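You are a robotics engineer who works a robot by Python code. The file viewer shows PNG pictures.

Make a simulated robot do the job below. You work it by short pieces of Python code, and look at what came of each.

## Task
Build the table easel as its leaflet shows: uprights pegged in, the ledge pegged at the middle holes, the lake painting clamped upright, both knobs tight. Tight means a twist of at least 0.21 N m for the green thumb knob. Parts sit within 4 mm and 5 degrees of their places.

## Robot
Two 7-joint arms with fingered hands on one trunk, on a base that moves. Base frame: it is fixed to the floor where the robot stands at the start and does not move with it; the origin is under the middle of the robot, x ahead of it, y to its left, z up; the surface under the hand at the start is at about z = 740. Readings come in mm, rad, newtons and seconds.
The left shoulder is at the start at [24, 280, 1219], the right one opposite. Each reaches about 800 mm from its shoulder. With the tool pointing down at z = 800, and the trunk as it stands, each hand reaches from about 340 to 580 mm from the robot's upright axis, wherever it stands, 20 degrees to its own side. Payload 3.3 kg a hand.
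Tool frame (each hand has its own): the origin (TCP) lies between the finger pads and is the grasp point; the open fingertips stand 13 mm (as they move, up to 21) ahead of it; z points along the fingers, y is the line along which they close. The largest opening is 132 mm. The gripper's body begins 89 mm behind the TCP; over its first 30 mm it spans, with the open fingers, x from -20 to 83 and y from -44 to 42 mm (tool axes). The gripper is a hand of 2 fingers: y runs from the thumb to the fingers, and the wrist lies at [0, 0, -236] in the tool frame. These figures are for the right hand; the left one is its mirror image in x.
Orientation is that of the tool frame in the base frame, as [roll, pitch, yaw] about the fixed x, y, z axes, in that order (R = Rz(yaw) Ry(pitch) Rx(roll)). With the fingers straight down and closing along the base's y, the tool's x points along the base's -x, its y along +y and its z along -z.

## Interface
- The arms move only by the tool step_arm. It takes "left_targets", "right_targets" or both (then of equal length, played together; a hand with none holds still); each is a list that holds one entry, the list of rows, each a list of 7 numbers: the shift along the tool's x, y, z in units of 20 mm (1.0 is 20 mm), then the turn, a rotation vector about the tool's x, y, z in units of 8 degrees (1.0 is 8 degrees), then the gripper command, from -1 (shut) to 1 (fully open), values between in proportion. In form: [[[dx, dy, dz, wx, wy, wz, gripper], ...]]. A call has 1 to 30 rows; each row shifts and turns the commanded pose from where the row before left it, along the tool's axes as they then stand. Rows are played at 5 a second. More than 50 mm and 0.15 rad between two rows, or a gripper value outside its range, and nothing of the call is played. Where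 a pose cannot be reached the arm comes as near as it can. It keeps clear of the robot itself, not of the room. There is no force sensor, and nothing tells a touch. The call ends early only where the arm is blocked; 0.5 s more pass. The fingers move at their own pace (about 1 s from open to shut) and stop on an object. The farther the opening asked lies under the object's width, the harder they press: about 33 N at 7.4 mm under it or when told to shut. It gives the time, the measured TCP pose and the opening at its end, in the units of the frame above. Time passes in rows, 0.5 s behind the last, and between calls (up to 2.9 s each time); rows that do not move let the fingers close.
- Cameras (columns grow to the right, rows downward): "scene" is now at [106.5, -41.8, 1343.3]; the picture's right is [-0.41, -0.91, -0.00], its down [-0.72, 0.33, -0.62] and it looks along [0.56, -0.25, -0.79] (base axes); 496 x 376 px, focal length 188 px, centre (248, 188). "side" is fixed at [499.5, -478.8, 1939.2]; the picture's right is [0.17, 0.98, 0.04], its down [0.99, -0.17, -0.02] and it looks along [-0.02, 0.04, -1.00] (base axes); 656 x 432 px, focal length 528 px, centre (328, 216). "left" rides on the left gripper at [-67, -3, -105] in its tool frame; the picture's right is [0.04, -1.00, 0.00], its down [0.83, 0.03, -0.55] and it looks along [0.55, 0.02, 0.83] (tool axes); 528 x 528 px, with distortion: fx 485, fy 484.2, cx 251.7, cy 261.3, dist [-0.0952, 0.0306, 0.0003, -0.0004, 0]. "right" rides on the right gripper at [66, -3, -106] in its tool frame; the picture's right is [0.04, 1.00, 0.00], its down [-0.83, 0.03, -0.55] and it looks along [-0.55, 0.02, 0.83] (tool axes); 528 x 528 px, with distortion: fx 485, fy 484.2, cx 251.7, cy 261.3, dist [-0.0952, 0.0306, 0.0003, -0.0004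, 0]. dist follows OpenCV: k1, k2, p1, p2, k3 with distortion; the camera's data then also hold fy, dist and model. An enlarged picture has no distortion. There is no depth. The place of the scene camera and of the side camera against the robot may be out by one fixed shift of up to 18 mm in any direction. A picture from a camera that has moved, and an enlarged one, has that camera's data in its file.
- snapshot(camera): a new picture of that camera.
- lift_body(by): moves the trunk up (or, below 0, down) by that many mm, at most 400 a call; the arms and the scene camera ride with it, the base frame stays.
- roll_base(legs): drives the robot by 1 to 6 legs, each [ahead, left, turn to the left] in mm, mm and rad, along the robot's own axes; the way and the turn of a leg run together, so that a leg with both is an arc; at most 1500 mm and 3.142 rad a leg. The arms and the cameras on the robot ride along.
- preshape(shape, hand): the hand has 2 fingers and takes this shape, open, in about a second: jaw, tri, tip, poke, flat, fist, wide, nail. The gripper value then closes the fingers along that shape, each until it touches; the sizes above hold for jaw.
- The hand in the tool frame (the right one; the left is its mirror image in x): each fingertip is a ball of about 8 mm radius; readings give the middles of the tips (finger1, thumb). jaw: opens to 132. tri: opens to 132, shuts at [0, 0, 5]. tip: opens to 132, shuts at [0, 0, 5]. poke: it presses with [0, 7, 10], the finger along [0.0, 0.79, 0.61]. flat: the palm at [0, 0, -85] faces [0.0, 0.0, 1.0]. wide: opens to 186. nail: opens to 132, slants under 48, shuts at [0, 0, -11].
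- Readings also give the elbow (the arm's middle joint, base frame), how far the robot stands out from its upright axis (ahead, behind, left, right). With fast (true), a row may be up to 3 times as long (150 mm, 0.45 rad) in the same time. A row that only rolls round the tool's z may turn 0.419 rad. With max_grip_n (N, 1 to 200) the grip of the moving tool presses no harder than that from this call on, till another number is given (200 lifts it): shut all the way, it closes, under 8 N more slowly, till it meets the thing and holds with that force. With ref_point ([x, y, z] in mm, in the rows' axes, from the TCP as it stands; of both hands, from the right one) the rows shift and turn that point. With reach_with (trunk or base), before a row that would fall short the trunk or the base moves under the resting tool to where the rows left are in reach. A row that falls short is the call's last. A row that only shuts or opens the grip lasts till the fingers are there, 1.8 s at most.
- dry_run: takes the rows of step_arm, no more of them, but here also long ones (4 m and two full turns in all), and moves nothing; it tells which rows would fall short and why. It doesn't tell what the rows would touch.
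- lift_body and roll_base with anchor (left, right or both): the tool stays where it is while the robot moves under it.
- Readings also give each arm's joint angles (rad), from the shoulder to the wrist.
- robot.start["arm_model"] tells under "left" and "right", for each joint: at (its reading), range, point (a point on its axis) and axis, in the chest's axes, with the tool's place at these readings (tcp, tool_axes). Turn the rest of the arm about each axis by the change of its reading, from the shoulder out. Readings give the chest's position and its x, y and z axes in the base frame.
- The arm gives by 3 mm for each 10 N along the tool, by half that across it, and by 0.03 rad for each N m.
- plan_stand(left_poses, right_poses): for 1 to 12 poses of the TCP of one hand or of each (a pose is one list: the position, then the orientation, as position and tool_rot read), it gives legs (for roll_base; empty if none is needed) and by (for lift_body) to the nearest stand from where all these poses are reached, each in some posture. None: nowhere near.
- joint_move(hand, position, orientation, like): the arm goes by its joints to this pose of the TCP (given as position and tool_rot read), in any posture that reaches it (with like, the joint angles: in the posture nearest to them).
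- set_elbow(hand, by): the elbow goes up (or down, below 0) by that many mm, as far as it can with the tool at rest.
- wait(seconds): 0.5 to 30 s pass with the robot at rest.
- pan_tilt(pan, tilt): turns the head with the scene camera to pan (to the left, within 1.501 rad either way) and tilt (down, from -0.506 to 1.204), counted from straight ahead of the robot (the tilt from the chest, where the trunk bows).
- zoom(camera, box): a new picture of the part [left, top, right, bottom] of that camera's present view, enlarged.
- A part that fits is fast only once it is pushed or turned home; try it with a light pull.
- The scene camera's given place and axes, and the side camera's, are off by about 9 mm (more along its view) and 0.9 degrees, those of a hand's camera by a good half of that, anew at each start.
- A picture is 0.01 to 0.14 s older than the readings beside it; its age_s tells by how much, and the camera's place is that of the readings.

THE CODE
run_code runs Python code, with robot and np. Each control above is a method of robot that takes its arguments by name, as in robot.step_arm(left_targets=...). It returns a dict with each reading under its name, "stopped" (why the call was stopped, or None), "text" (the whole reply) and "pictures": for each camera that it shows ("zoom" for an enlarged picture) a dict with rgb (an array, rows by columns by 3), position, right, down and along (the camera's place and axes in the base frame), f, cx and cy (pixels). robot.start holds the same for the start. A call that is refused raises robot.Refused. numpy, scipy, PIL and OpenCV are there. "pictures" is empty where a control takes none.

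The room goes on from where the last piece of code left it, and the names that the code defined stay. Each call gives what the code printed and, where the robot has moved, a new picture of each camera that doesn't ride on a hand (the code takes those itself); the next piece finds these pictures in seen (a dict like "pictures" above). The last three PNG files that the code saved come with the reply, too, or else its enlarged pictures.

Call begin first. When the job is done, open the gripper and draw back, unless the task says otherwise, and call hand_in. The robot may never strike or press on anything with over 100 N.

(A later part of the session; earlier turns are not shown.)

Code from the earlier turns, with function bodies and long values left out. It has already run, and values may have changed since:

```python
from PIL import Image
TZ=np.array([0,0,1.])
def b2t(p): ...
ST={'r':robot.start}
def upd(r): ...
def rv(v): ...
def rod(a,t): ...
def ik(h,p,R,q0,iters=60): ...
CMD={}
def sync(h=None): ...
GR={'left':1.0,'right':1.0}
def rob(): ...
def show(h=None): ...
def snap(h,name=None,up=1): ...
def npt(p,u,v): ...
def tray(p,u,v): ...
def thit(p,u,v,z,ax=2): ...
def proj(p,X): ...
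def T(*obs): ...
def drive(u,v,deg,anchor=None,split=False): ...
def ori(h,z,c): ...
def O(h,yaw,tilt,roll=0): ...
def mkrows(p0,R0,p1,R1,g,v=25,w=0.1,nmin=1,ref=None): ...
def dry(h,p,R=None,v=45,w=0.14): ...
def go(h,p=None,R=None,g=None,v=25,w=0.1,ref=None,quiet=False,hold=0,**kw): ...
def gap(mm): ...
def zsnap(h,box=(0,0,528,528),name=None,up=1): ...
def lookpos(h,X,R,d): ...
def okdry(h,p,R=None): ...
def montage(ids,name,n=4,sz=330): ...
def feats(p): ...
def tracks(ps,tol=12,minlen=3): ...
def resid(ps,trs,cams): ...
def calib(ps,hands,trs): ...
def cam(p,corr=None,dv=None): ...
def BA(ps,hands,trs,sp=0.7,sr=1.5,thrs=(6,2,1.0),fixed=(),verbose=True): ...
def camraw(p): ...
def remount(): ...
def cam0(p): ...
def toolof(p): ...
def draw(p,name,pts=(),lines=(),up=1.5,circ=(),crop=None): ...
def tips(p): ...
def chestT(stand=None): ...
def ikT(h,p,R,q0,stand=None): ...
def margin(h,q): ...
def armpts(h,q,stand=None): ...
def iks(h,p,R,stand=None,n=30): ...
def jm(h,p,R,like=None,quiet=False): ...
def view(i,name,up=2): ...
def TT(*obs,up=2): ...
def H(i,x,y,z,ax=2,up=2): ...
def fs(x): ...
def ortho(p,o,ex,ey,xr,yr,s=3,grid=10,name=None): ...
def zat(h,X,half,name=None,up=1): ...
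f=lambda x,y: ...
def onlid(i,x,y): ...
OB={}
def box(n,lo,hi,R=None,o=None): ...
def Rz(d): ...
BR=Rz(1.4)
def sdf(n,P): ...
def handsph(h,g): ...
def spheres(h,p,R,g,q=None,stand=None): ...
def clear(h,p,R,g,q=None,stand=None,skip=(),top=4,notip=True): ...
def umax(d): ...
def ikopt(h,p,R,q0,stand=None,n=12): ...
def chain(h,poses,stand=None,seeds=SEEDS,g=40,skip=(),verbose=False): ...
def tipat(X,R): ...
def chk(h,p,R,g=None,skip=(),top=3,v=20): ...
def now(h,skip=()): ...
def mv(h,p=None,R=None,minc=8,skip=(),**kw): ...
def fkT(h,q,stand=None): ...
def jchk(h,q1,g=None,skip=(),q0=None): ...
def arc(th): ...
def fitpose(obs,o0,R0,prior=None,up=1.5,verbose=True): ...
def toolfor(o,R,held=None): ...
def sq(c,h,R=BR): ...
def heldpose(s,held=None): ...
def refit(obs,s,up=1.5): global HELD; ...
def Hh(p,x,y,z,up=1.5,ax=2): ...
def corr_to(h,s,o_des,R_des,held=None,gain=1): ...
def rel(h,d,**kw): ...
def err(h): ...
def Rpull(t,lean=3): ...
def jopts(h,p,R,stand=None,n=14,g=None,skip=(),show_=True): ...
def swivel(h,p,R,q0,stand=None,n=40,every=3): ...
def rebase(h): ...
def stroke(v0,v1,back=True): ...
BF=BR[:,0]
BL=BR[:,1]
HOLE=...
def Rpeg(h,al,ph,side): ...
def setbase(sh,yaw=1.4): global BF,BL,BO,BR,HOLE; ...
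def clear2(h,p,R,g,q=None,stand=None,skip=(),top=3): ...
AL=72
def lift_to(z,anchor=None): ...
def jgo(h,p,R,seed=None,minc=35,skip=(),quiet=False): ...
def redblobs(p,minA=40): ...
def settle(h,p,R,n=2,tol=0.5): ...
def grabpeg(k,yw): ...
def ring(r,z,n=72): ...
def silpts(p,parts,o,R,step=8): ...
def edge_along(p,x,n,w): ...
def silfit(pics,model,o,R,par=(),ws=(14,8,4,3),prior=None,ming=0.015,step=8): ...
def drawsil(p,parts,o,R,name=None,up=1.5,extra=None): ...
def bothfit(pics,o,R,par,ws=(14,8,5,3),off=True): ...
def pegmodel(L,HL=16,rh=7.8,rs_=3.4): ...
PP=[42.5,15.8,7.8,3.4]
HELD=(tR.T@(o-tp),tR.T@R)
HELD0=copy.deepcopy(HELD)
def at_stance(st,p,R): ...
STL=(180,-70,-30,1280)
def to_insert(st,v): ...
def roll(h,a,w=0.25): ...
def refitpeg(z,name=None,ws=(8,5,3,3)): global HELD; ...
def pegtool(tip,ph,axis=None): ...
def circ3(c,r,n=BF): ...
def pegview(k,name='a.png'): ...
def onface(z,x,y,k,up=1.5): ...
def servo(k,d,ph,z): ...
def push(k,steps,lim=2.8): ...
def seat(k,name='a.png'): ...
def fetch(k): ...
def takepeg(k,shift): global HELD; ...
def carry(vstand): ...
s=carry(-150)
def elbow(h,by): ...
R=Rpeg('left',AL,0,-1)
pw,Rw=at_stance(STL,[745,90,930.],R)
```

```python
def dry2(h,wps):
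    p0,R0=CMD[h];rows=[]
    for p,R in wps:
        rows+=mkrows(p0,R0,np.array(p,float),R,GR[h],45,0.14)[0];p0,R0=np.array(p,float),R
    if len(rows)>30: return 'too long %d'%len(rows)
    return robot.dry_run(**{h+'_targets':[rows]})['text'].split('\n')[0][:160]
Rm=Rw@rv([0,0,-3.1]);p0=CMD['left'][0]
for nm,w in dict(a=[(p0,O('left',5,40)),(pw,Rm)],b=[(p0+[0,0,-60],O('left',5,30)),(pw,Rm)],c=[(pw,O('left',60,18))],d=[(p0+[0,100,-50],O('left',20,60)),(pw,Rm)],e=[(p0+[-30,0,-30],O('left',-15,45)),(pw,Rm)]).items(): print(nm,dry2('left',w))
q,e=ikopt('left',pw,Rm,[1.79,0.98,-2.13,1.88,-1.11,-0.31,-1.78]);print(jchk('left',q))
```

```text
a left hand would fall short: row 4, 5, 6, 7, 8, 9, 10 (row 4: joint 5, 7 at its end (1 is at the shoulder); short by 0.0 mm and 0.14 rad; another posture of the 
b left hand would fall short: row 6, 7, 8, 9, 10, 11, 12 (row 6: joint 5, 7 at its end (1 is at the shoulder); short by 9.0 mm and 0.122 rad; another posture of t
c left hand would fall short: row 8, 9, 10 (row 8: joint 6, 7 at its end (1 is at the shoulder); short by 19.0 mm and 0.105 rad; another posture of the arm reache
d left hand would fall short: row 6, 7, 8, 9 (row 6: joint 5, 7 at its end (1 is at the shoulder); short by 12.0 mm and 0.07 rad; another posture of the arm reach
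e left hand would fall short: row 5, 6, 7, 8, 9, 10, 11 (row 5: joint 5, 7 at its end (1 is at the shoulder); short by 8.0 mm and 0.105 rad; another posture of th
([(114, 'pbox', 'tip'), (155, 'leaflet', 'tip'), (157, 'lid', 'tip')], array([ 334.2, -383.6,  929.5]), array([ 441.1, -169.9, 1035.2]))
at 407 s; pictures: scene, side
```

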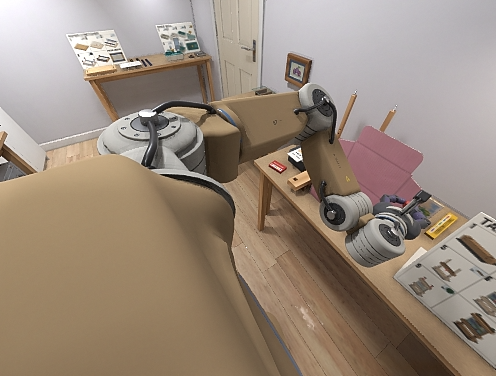

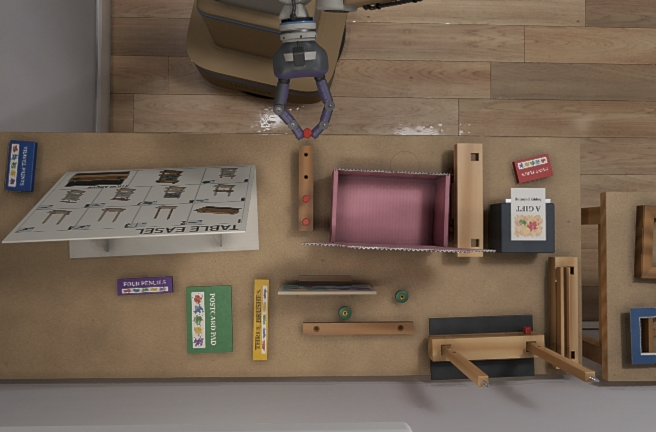

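```python
try: jm('left',pw,Rm,q)
except robot.Refused as e:
    print('refused',e)
    q0=np.array(ST['r']['left_joint angles'])
    for t in(0.3,0.55,0.8,1.0):
        qq=q0+(q-q0)*t;p_,R_=fkT('left',qq)
        if t==1: p_,R_=pw,Rm
        jm('left',p_,R_,qq)
```

```text
refused it found no way there; nothing moved
left [ 439.6 -377.5 1020.5] z [0.92, -0.12, -0.37] y [0.12, 0.99, -0.02] gap 11.4  err [0.3 0.8 0.7] rot(mrad) [ 1.7 -0.6  2.6] 
   q [1.56, 0.64, -2.17, 1.95, -0.02, -1.29, -2.6] elb [ 198.5 -125.3 1259.2]
robot [-152.3 -498.6  -11.8] chest z 1281.8 t 408.6 stopped None
left [ 434.9 -332.7  982.1] z [0.8, -0.15, -0.59] y [0.14, 0.99, -0.06] gap 11.4  err [-0.5  2.   1. ] rot(mrad) [-0.3 -3.9 -2.2] 
   q [1.63, 0.79, -2.08, 1.94, -0.49, -0.94, -2.29] elb [ 180.   -87.4 1270.3]
robot [-152.3 -498.6  -11.8] chest z 1273.0 t 409.7 stopped None
left [ 395.6 -247.3  933.5] z [0.56, -0.03, -0.83] y [-0.03, 1.0, -0.06] gap 11.3  err [0.4 1.2 0.4] rot(mrad) [ 3.1  2.4 -1.3] 
   q [1.66, 0.9, -2.02, 1.89, -0.88, -0.61, -2.02] elb [ 163.5  -61.7 1277.3]
robot [-152.3 -498.6  -11.8] chest z 1273.0 t 411.3 stopped None
left [ 334.6 -169.3  929.7] z [0.3, 0.1, -0.95] y [-0.3, 0.96, 0.01] gap 11.3  err [0.4 0.5 0.2] rot(mrad) [-2.1 -6.  -2.9] 
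   q [1.73, 1.0, -2.0, 1.89, -1.2, -0.33, -1.78] elb [ 146.   -37.1 1287.7]
robot [-152.3 -498.6  -11.8] chest z 1273.0 t 412.3 stopped None
at 412 s; pictures: scene, side
```

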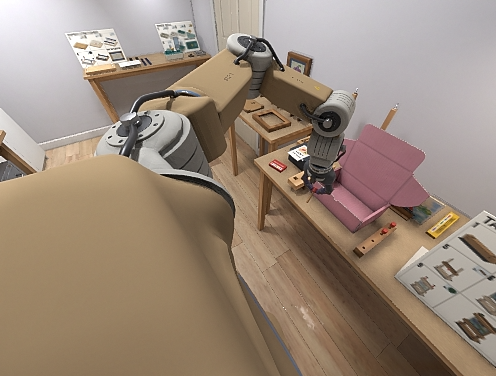

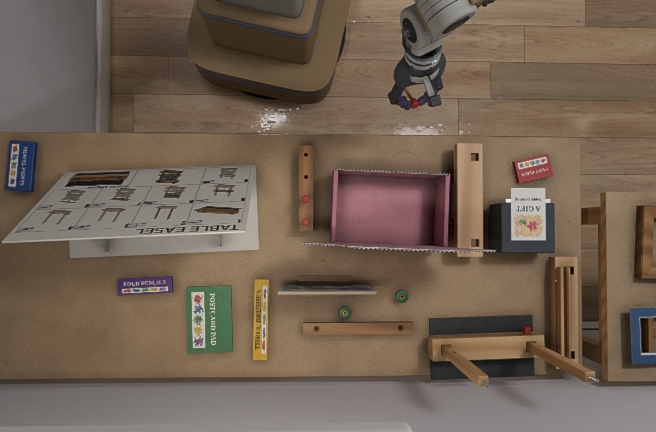

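```python
def jstage(h,p,R,seed,ts=(0.3,0.55,0.8,1.0),minc=35,skip=()):
    q,e=ikopt(h,p,R,seed);c=jchk(h,q,skip=skip)[0]
    if e>1 or c[0][0]<minc: print('NOT MOVED',e,c);raise RuntimeError('check')
    q0=np.array(ST['r'][h+'_joint angles'])
    for t in ts:
        qq=q0+(q-q0)*t;p_,R_=(p,R) if t==1 else fkT(h,qq);jm(h,p_,R_,qq,quiet=True)
def carry1():
    rel('left',[-30,0,60],v=20,quiet=True)
    lift_to(1280);rebase('left')
    R=Rpeg('left',AL,0,-1);pw,Rw=at_stance(STL,[745,90,930.],R)
    jstage('left',pw,Rw@rv([0,0,-3.1]),[1.79,0.98,-2.13,1.88,-1.11,-0.31,-1.78])
def carry2(vstand):
    roll('left',3.1-2*np.pi)
    drive(-120,STL[1],-30);drive(176,STL[1],-30)
    if abs(vstand-STL[1])>5: drive(176,vstand,-30)
    s=rebase('left');show('left');print(now('left'))
    z=zsnap('left',(180,195,360,375));refitpeg(z)
    return s
s=carry2(-150)
draw(s,'b.png',pts=list(HOLE.values()))
for ph in(0,10,20,30,40,50):
    print(ph,[clear2('left',*pegtool(HOLE['bR']-BF*d+[0,0,h_],ph),14,top=1)[0] for d,h_ in((14,40),(14,0),(-41,0))])
```

```text
left [743.8   5.3 929.9] z [0.31, 0.01, -0.95] y [0.03, -1.0, 0.0] gap 11.4  err [-0.7  0.4  0.3] rot(mrad) [ 0.   0.2 -1.3] 
   q [1.61, 1.03, -1.79, 1.88, -1.32, -0.36, 1.38] elb [ 603.7  193.5 1268.8]
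robot [ 177.5 -153.1  -29.9] chest z 1267.4 t 423.3 stopped None
[(53, 'lid', 'camera'), (93, 'upR', 'finger'), (107, 'upL', 'finger')]
peg shift [ 0.1 -0.2 -0. ] turn deg [ 0.  -0.2  0.1] med 0.52
0 [(8, 'lid', 'wrist'), (7, 'lid', 'wrist'), (15, 'base', 'finger')]
10 [(10, 'lid', 'camera'), (10, 'lid', 'camera'), (15, 'base', 'finger')]
20 [(9, 'lid', 'camera'), (9, 'lid', 'camera'), (15, 'base', 'finger')]
30 [(8, 'lid', 'camera'), (9, 'lid', 'camera'), (15, 'base', 'finger')]
40 [(8, 'lid', 'camera'), (19, 'lid', 'camera'), (15, 'base', 'finger')]
50 [(15, 'lid', 'camera'), (14, 'clamp', 'camera'), (15, 'base', 'finger')]
at 423 s; pictures: scene, side, b.png
```

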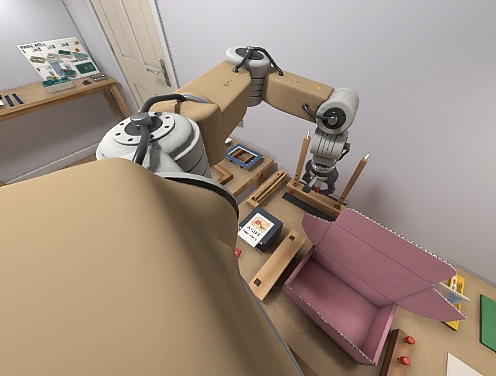

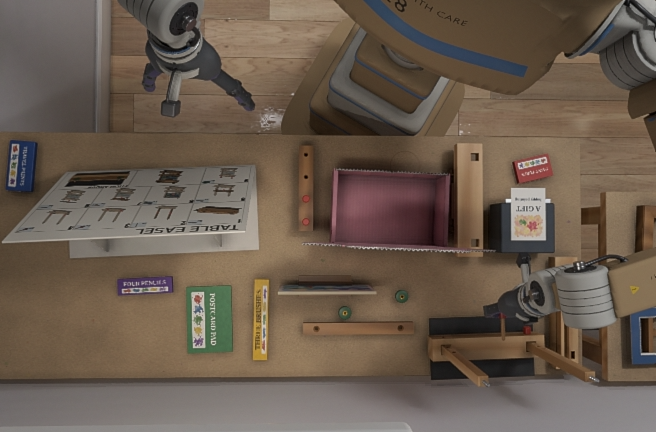

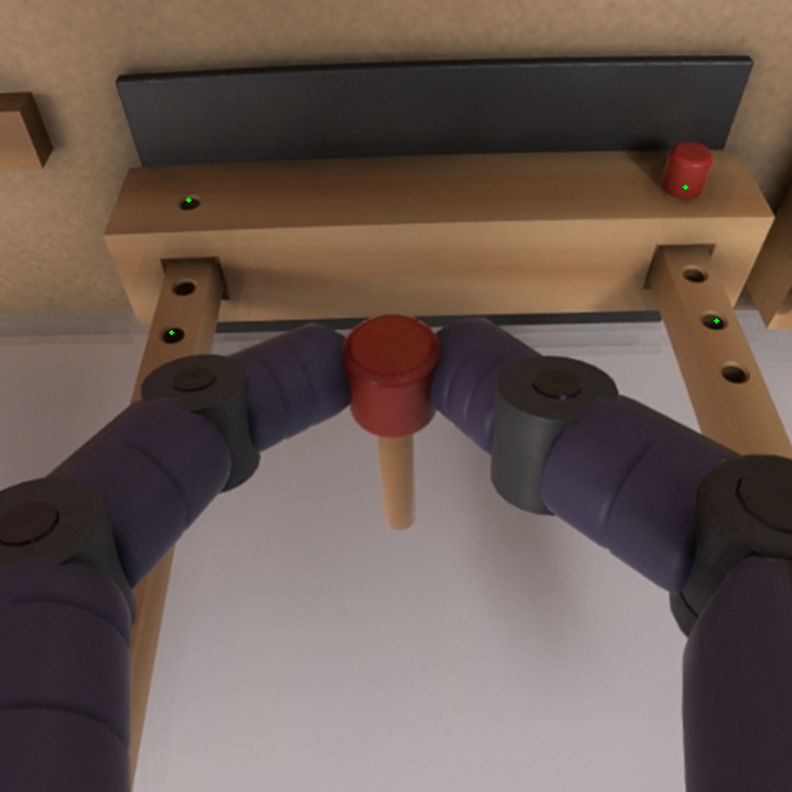

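```python
k='bR';PH=20
a=pegtool(HOLE[k]-BF*6+BL*60+[0,0,110],PH);mv('left',*a,v=15,quiet=True)
a=pegtool(HOLE[k]-BF*7+[0,0,35],PH);mv('left',*a,v=15)
a=pegtool(HOLE[k]-BF*8,PH);mv('left',*a,v=8)
zB=pegview(k)
```

```text
left [761.5 -70.1 810.9] z [0.33, -0.32, -0.89] y [0.01, -0.94, 0.34] gap 11.4  err [-0.7  1.1 -0.6] rot(mrad) [ 0.4 -4.7 -1.4] 
   q [1.18, 0.96, -1.8, 1.56, -0.51, -0.34, 1.01] elb [ 593.8  187.9 1194.4]
robot [ 177.5 -152.8  -29.9] chest z 1275.2 t 426.2 stopped None
   path [(15, 'lid', 'camera'), (50, 'base', 'tip'), (56, 'plate', 'tip')] now [(15, 'lid', 'camera'), (50, 'base', 'tip'), (54, 'plate', 'tip')]
left [761.2 -68.5 777.3] z [0.33, -0.32, -0.89] y [0.01, -0.94, 0.34] gap 11.4  err [-0.   2.7  0.8] rot(mrad) [ 0.4 -4.7 -1.4] 
   q [1.1, 0.9, -1.84, 1.44, -0.4, -0.3, 0.97] elb [ 591.5  175.1 1176.6]
robot [ 177.5 -152.8  -29.9] chest z 1276.5 t 427.7 stopped None
   path [(15, 'lid', 'camera'), (25, 'plate', 'tip'), (26, 'table', 'finger')] now [(14, 'lid', 'camera'), (24, 'plate', 'tip'), (25, 'table', 'finger')]
tip rel hole (fwd,left,up) [-7.5  2.4  0.3] axis err deg [-0.   0.2]
at 428 s; pictures: scene, side, a.png
```

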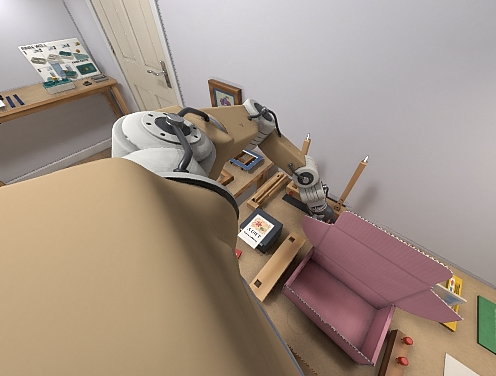

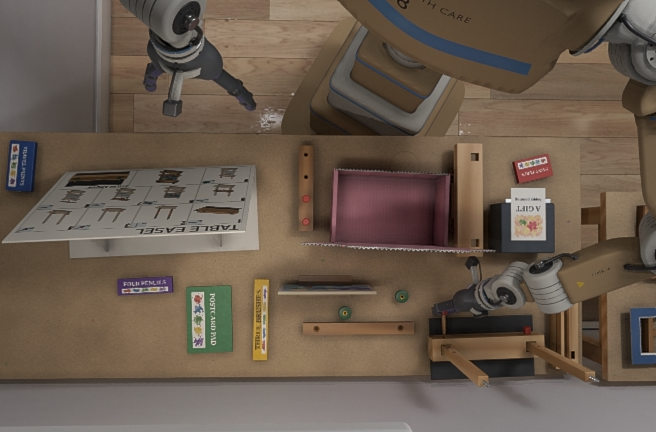

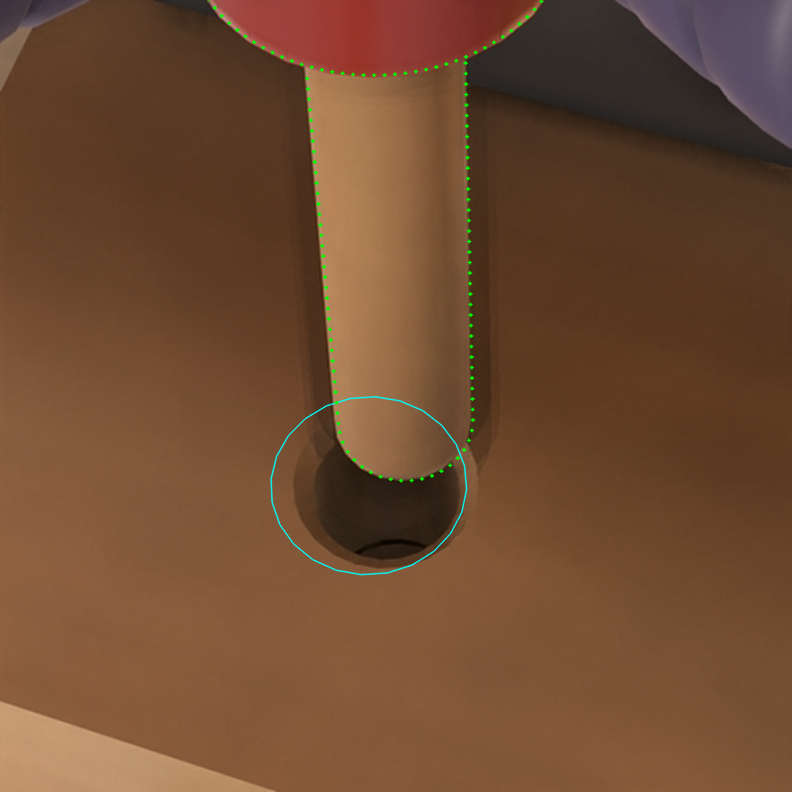

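```python
hn=onface(zB,386,486,k);print(hn-HOLE[k]);HOLE[k]=hn
servo(k,4,PH,zB)
zB=pegview(k)
zs=zat('side',HOLE[k]-BF*15,36);o,R=heldpose(zB);im=drawsil(zs,pegmodel(*PP),o,R,None,up=3,extra=dict(lines=[circ3(HOLE[k],5)]));Image.fromarray(im[350:900,700:1300]).save('b.png')
```

```text
[-0.   1.  -0.2]
tip rel hole (fwd,left,up) [-3.9 -0.8  0.3] axis err deg [-0.   0.2]
at 428 s; pictures: scene, side, a.png, b.png
```

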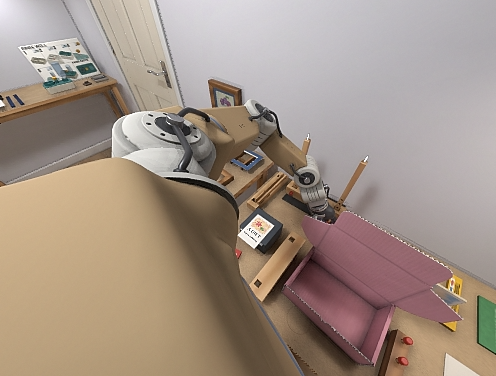

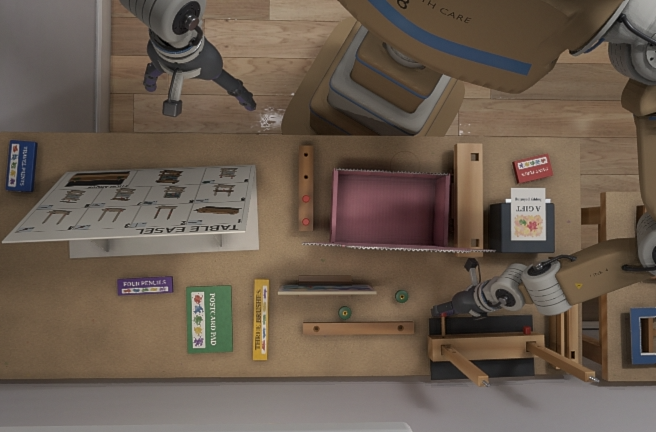

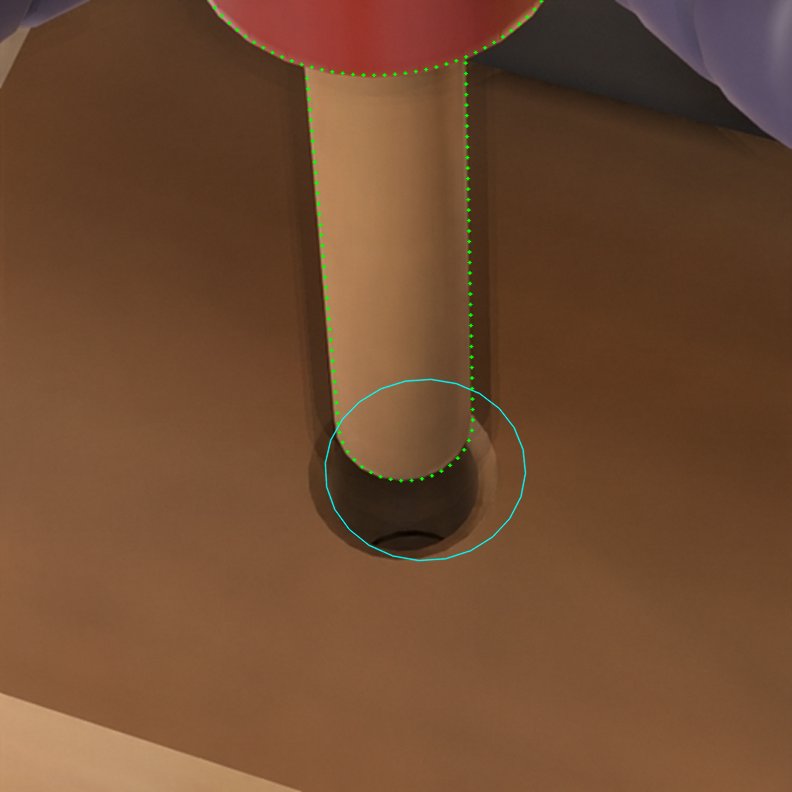

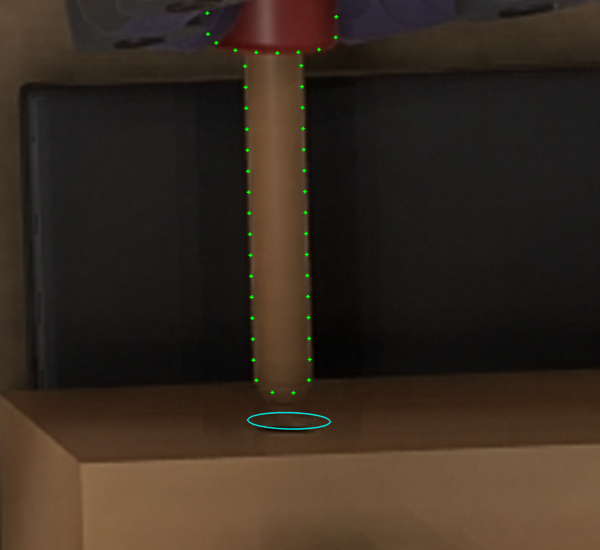

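```python
hn=onface(zB,403,474,k);HOLE[k]=(hn+HOLE[k])/2
o,R=heldpose(zB);print('tip vs seen hole',BR.T@(o+R[:,2]*PP[0]-hn))
push(k,(8,6,6,6,6,6,4,3),lim=2.6)
z=zsnap('left',(170,190,370,390));o,R=heldpose(z);drawsil(z,pegmodel(*PP),o,R,'b.png',up=1,extra=dict(lines=[circ3(HOLE[k],5)]))
```

```text
tip vs seen hole [-3.9  0.2 -0.3]
head rel face [-38.6  -0.3  -0.6] lag [-0.2 -0.  -0.5] 11.4
head rel face [-32.3  -1.6   0.2] lag [ 0.1 -1.3  0.3] 11.4
head rel face [-27.2   0.1   0.4] lag [-0.8  0.4  0.6] 11.4
head rel face [-21.   -0.1  -0.6] lag [-0.6  0.2 -0.5] 11.4
head rel face [-14.1  -0.5  -0.5] lag [ 0.3 -0.2 -0.4] 11.4
head rel face [-8.2 -0.4 -0.3] lag [ 0.2 -0.1 -0.2] 11.4
head rel face [-4.4  0.3  0.6] lag [0.1 0.6 0.7] 11.4
head rel face [-3.  -1.2  0.6] lag [-1.6 -0.9  0.8] 11.5
at 436 s; pictures: scene, side, b.png
```

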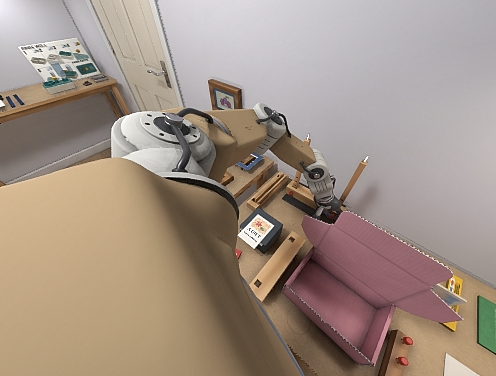

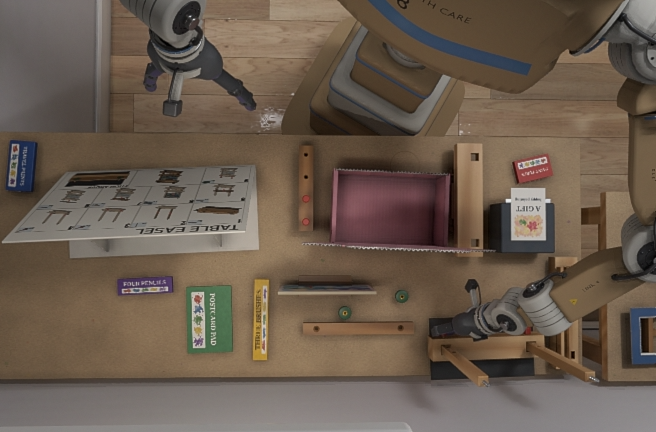

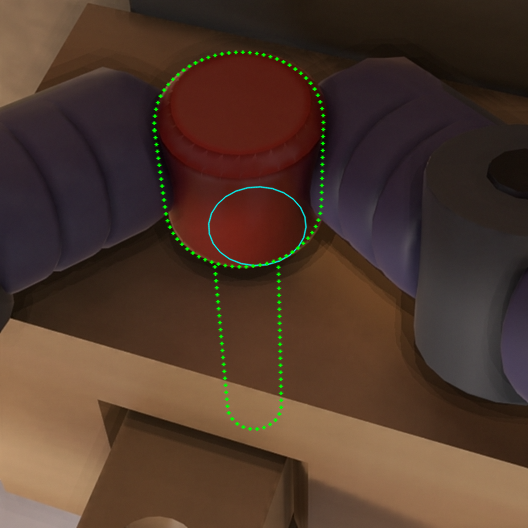

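```python
seat(k)
box('pegbR',[-16,-8,-8],[0,8,8],BR,HOLE['bR'])
mv('left',[765,0,900],Rpeg('left',AL,10,-1),quiet=True)
mv('left',[745,10,930],Rpeg('left',AL,0,-1),quiet=True)
zs=zat('side',HOLE[k]-BF*5,36);drawsil(zs,pegmodel(*PP)[:1],HOLE[k],np.stack([BL,TZ,BF],1),'b.png',up=1.2)
```

```text
tips [[-0.2, 7.2, 5.4], [0.4, -4.2, 3.3]]
28 tips rel face [-29.    2.9   0. ]
25.5 tips rel face [-26.5   1.7  -0.8]
24 tips rel face [-24.8   2.   -0.3]
22.5 tips rel face [-23.2   1.8  -1. ]
21 tips rel face [-23.1   0.7  -0.7]
19.5 tips rel face [-22.6   0.4  -0.4]
at 450 s; pictures: scene, side, a.png, b.png
```

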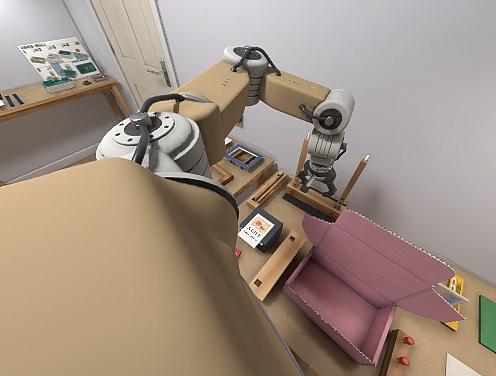

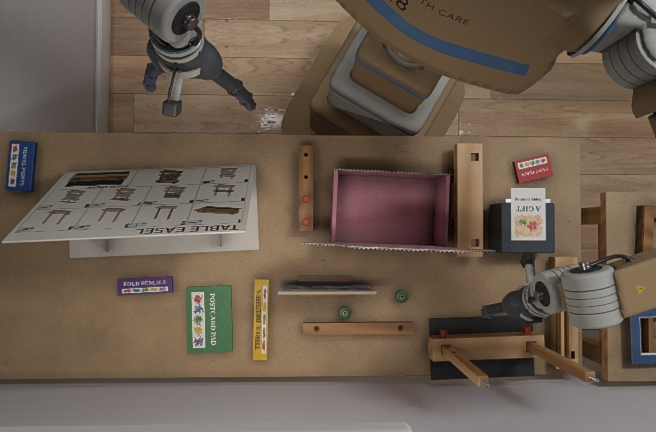

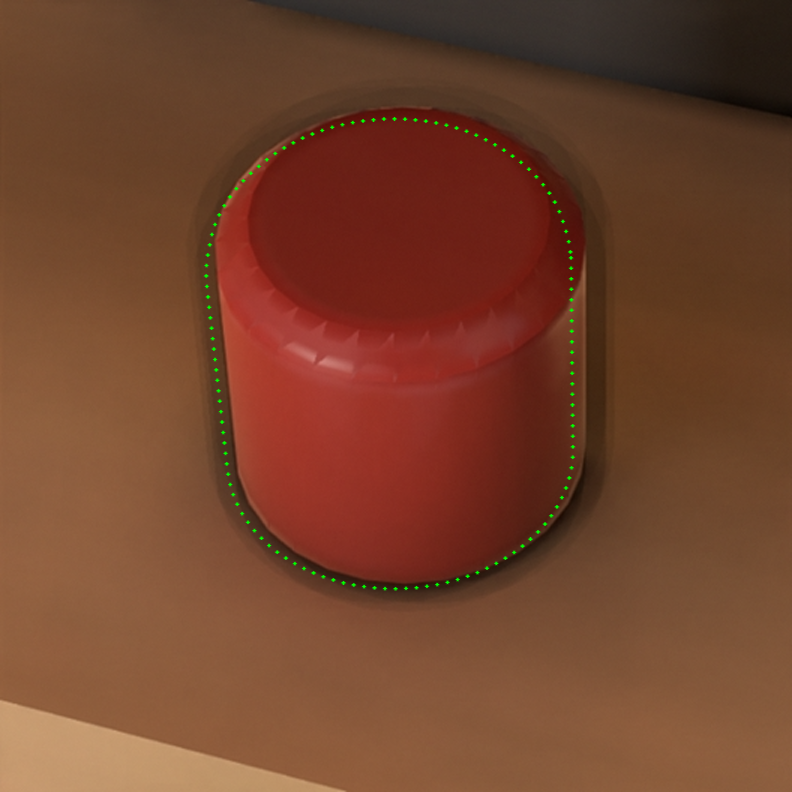

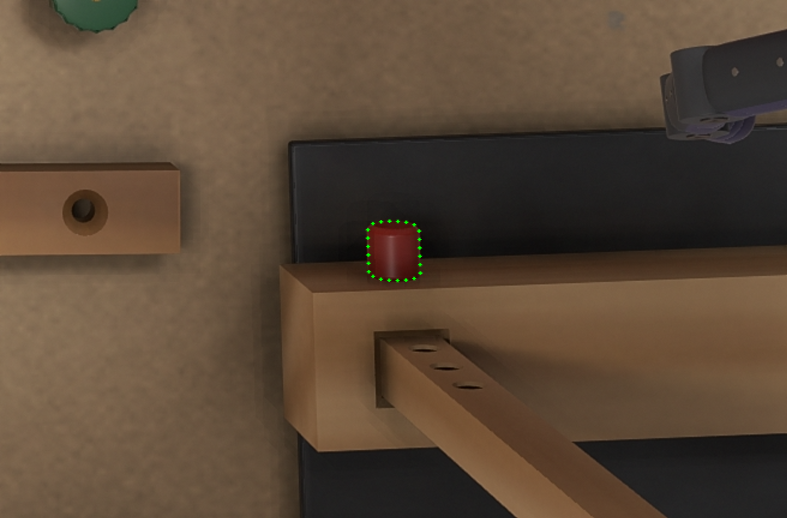

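```python
drive(174,-70,-30);show('left')
fetch(2)
```

```text
left [741.7  95.  928.8] z [0.31, 0.01, -0.95] y [0.02, -1.0, 0.0] gap 49.5  err [0. 0. 0.] rot(mrad) [0. 0. 0.] 
   q [1.62, 1.04, -1.82, 1.87, -1.29, -0.36, 1.35] elb [ 599.2  283.2 1274.4]
robot [176.5 -69.  -29.9] chest z 1270.9 t 451.6 stopped None
left [ 447.6 -398.   887.2] z [0.92, 0.24, -0.31] y [-0.26, 0.97, -0.0] gap 39.9  err [-0.2 -0.6  0.2] rot(mrad) [-0.  -1.   0.1] 
   q [1.0, 0.32, -1.41, 1.61, -1.03, -1.86, -2.01] elb [ 210.8 -222.3 1036.9]
robot [-118.6 -503.6  -12.5] chest z 1192.4 t 465.4 stopped None
[-0.2  0.5  0.8] [[0.4, 23.3, 5.1], [-0.1, -23.8, 5.3]]
at 470 s; pictures: scene, side, a.png, b.png
```

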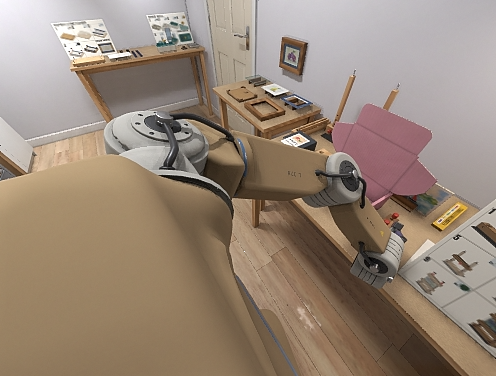

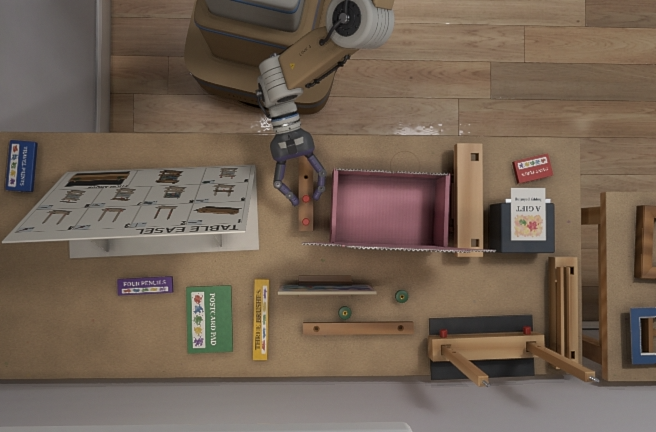

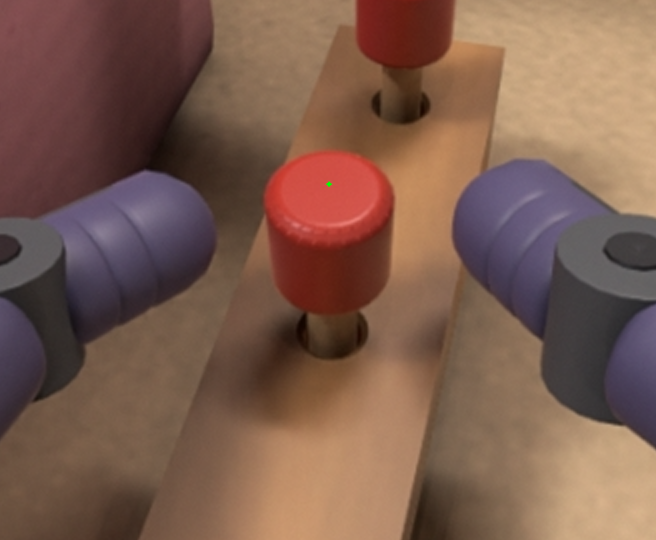

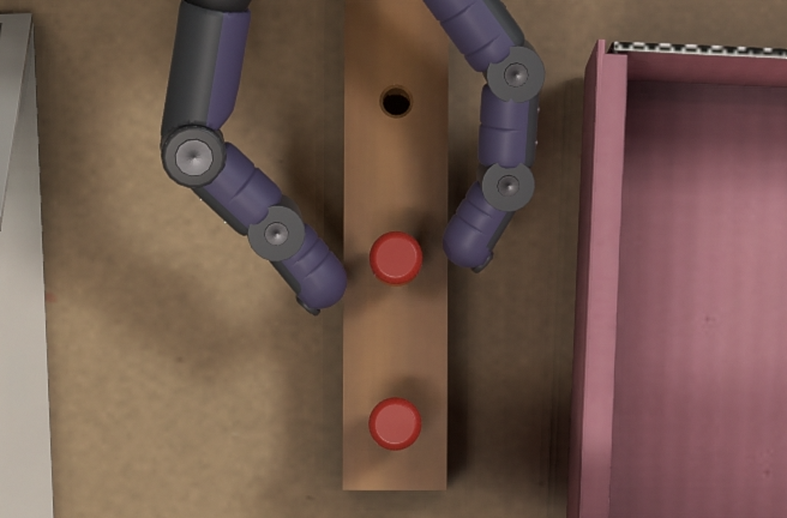

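```python
takepeg(2,[-1.0,0.3,0])
carry1();s=carry2(-70)
draw(s,'b.png',pts=list(HOLE.values()))
```

```text
12.5 [[0.0, 14.2, 4.9], [0.3, -12.1, 3.5]]
peg shift [-1.1  0.3  0.7] turn deg [ 0.3 -0.1 -1. ] med 0.49
axis in world [   2.7  -15.8 -999.9] held [6.6 0.9 6.5]
left [740.5  87.4 930.4] z [0.31, 0.01, -0.95] y [0.02, -1.0, -0.0] gap 12.6  err [-0.1 -0.5  0. ] rot(mrad) [ 0.6 -0.4  0.3] 
   q [1.56, 1.02, -1.79, 1.87, -1.29, -0.39, 1.38] elb [ 606.8  275.  1274.4]
robot [178.4 -70.  -29.8] chest z 1281.3 t 493.4 stopped None
[(82, 'upL', 'tip'), (98, 'stL', 'block'), (103, 'lid', 'camera')]
peg shift [-0.1 -0.1  0.1] turn deg [-0.  -0.2  0.1] med 0.44
at 493 s; pictures: scene, side, a.png, b.png
```

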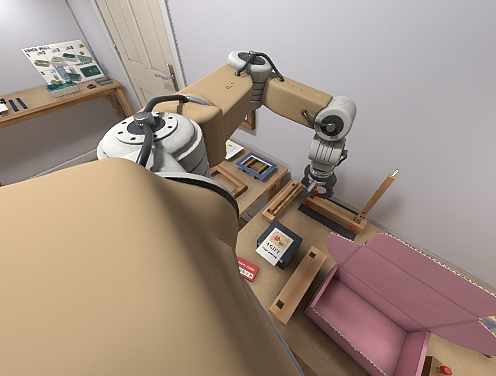

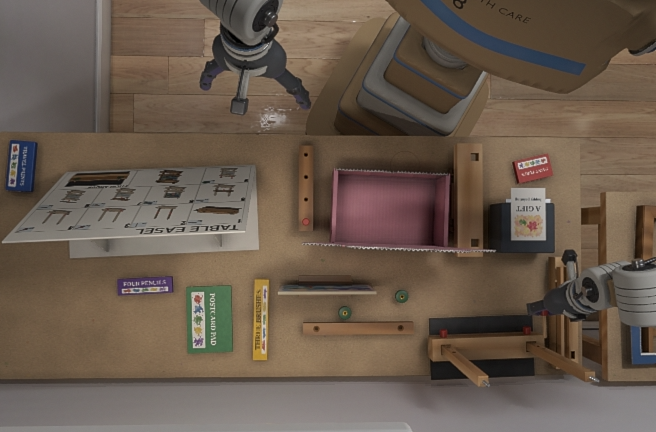

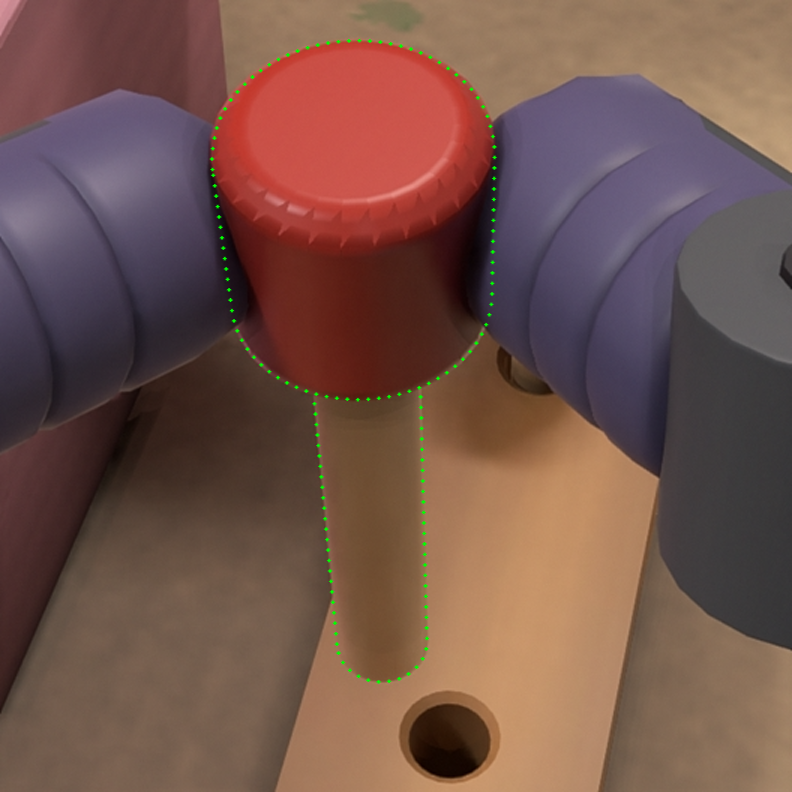

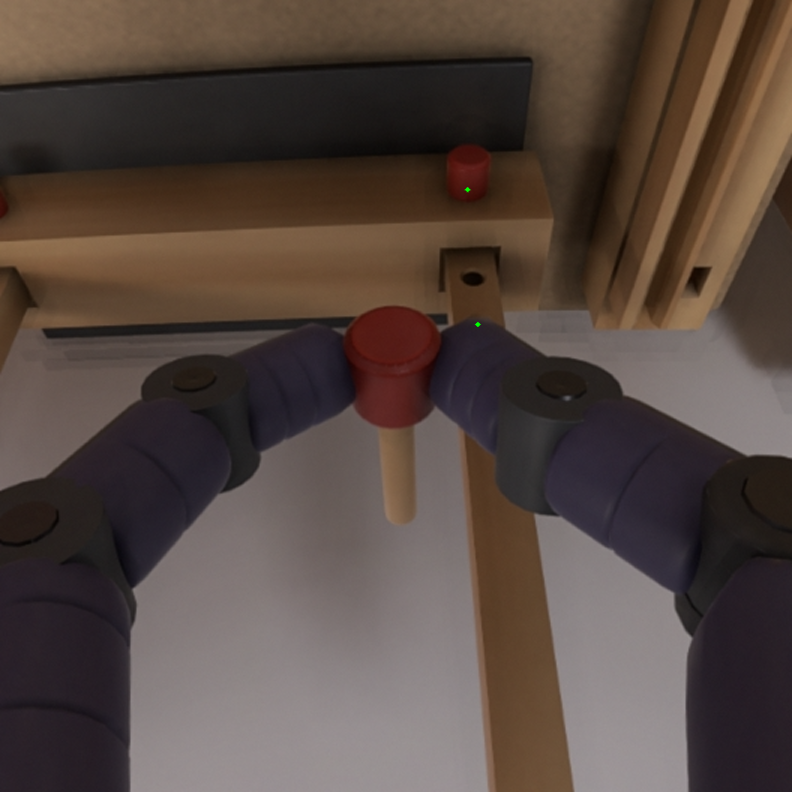

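```python
k='uL';PH=0
a=pegtool(HOLE[k]-BF*14+[0,0,25],PH);mv('left',*a,v=15,quiet=True)
a=pegtool(HOLE[k]-BF*12,PH);mv('left',*a,v=8)
zB=pegview(k);snap('left','b.png',1)
```

```text
left [769.2 117.7 832.7] z [0.31, -0.0, -0.95] y [0.0, -1.0, 0.0] gap 12.9  err [ 0.7 -0.3 -1.5] rot(mrad) [-3.5  5.5 -3.8] 
   q [1.31, 1.01, -1.84, 1.57, -0.9, -0.41, 1.03] elb [ 597.5  277.6 1227.6]
robot [178.  -69.9 -29.8] chest z 1281.2 t 496.5 stopped None
   path [(49, 'pegbL', 'tip'), (52, 'base', 'tip'), (53, 'upL', 'tip')] now [(47, 'pegbL', 'tip'), (50, 'base', 'tip'), (52, 'ledge', 'tip')]
tip rel hole (fwd,left,up) [-11.2  -1.1  -0.8] axis err deg [-0.2 -0.3]
at 497 s; pictures: scene, side, a.png, b.png
```

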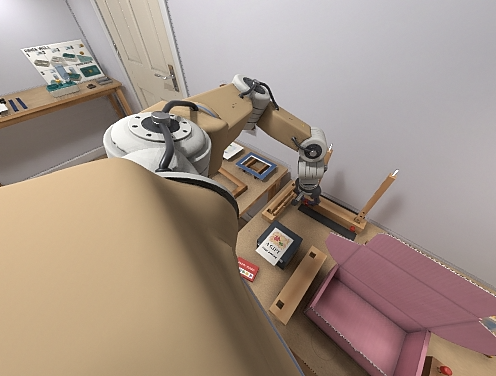

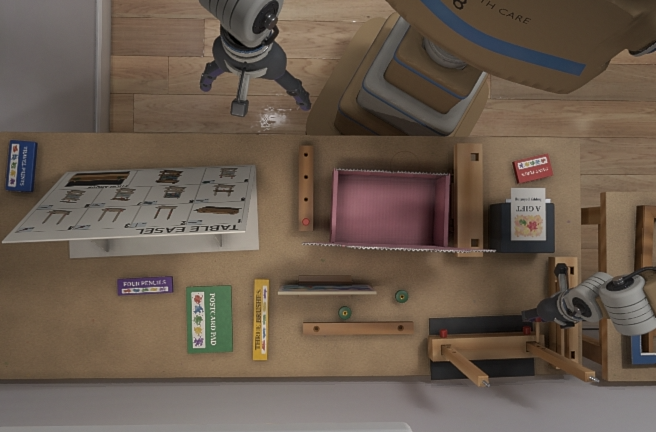

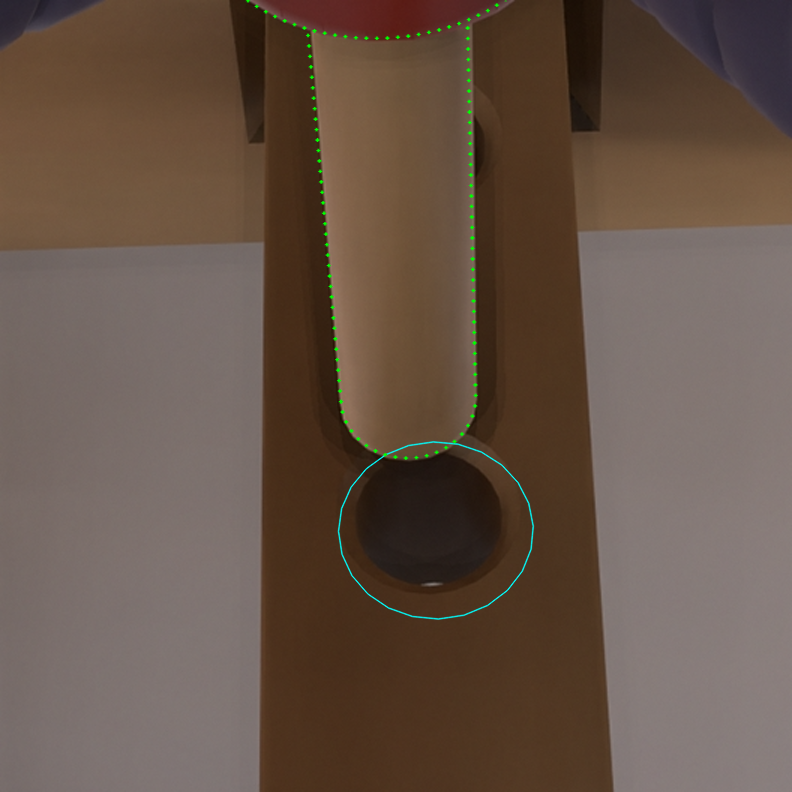

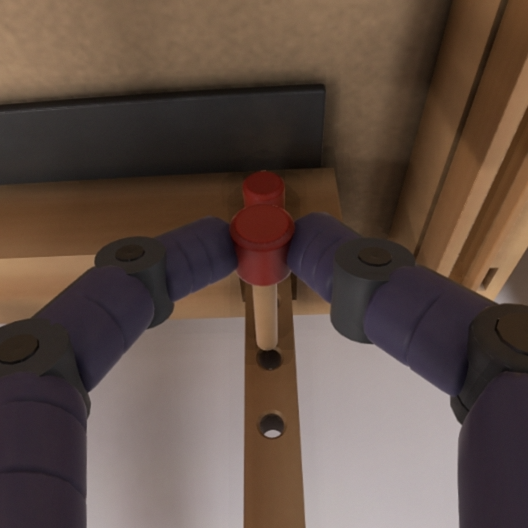

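```python
hn=onface(zB,428,511,k);print(hn-HOLE[k]);HOLE[k]=hn
servo(k,4,PH,zB)
zB=pegview(k)
```

```text
[ 0.  -0.4 -1. ]
tip rel hole (fwd,left,up) [-3.3 -0.2  0.5] axis err deg [-0.1 -0.1]
at 497 s; pictures: scene, side, a.png
```

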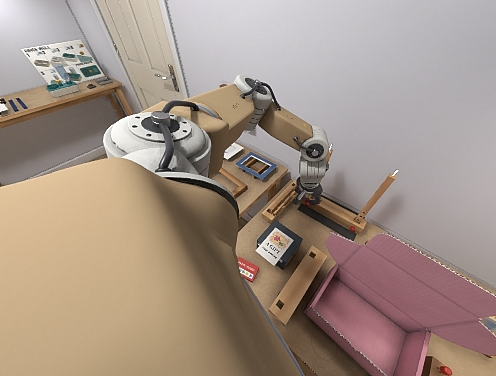

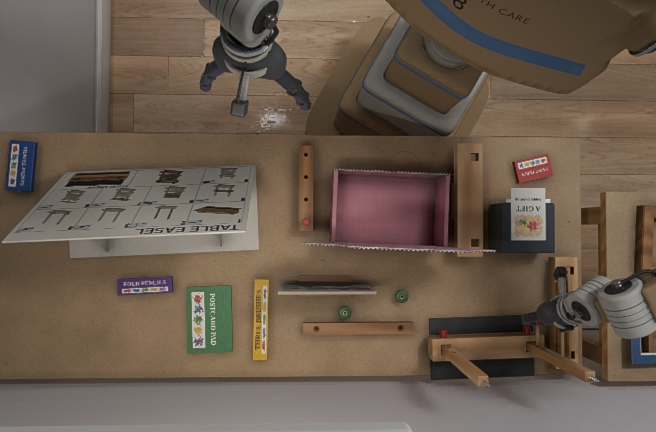

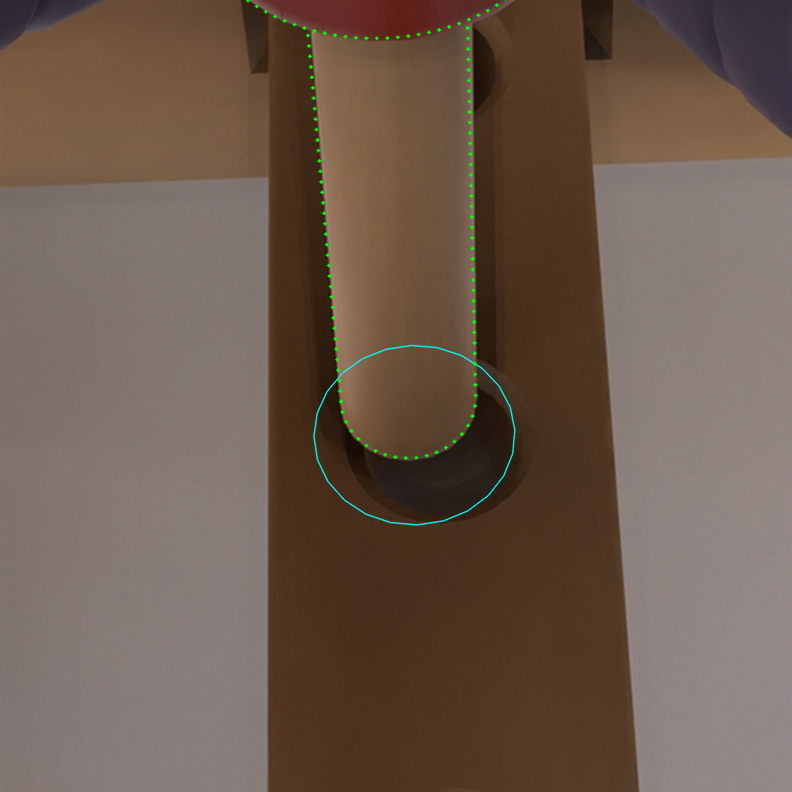

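```python
hn=onface(zB,440,437,k);o,R=heldpose(zB);d=BR.T@(o+R[:,2]*PP[0]-hn);print(d);HOLE[k]=(HOLE[k]+hn)/2
rel('left',-BL*d[1]-TZ*d[2],quiet=True,hold=2)
zB=pegview(k)
```

```text
[-3.3 -1.5  0.3]
tip rel hole (fwd,left,up) [-2.6  1.8 -0.6] axis err deg [-0.  0.]
at 498 s; pictures: scene, side, a.png
```

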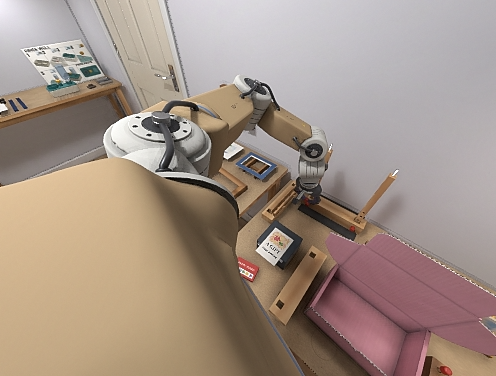

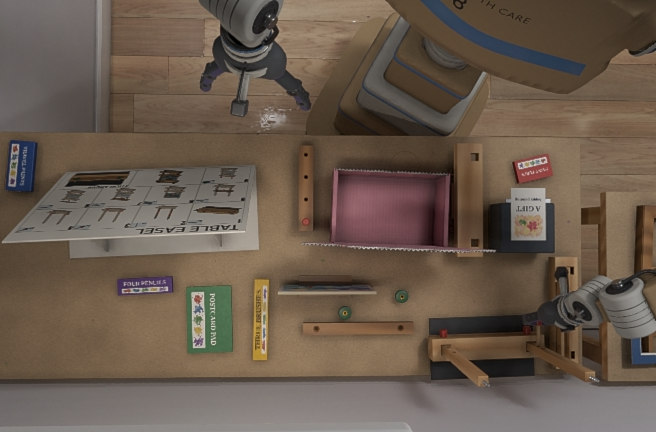

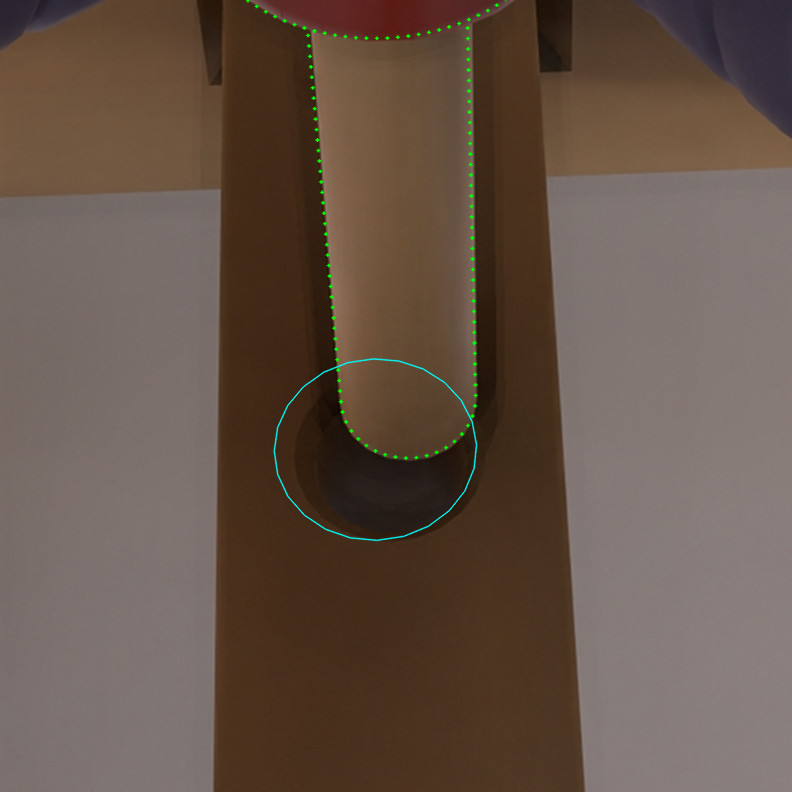

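```python
hn=onface(zB,390,455,k);o,R=heldpose(zB);d=BR.T@(o+R[:,2]*PP[0]-hn);print(d)
rel('left',(-BL*d[1]-TZ*d[2])*0.7,quiet=True)
push(k,(7,6,6,6,6,6,4,2.5),lim=2.8)
z=zsnap('left',(170,190,370,390));o,R=heldpose(z);drawsil(z,pegmodel(*PP),o,R,'b.png',up=1,extra=dict(lines=[circ3(HOLE[k],5)]))
```

```text
[-2.6  1.  -1.1]
head rel face [-38.6  -0.6   0.7] lag [ 0.6 -0.8 -0.7] 13.0
head rel face [-32.8  -1.   -0. ] lag [ 0.4 -1.2 -1.4] 13.0
head rel face [-27.6   0.1   0.5] lag [-0.3 -0.1 -0.8] 13.0
head rel face [-21.   -0.1   1.4] lag [ 0.2 -0.3  0. ] 13.0
head rel face [-14.4  -0.5   0.1] lag [ 0.8 -0.7 -1.2] 13.0
head rel face [-10.1   0.3   0.6] lag [-0.9  0.1 -0.7] 13.0
head rel face [-5.  -1.1  0.2] lag [ 0.2 -1.3 -1.1] 13.0
head rel face [-2.1 -0.3  0.9] lag [ 0.6 -0.5 -0.4] 13.0
at 506 s; pictures: scene, side, b.png
```

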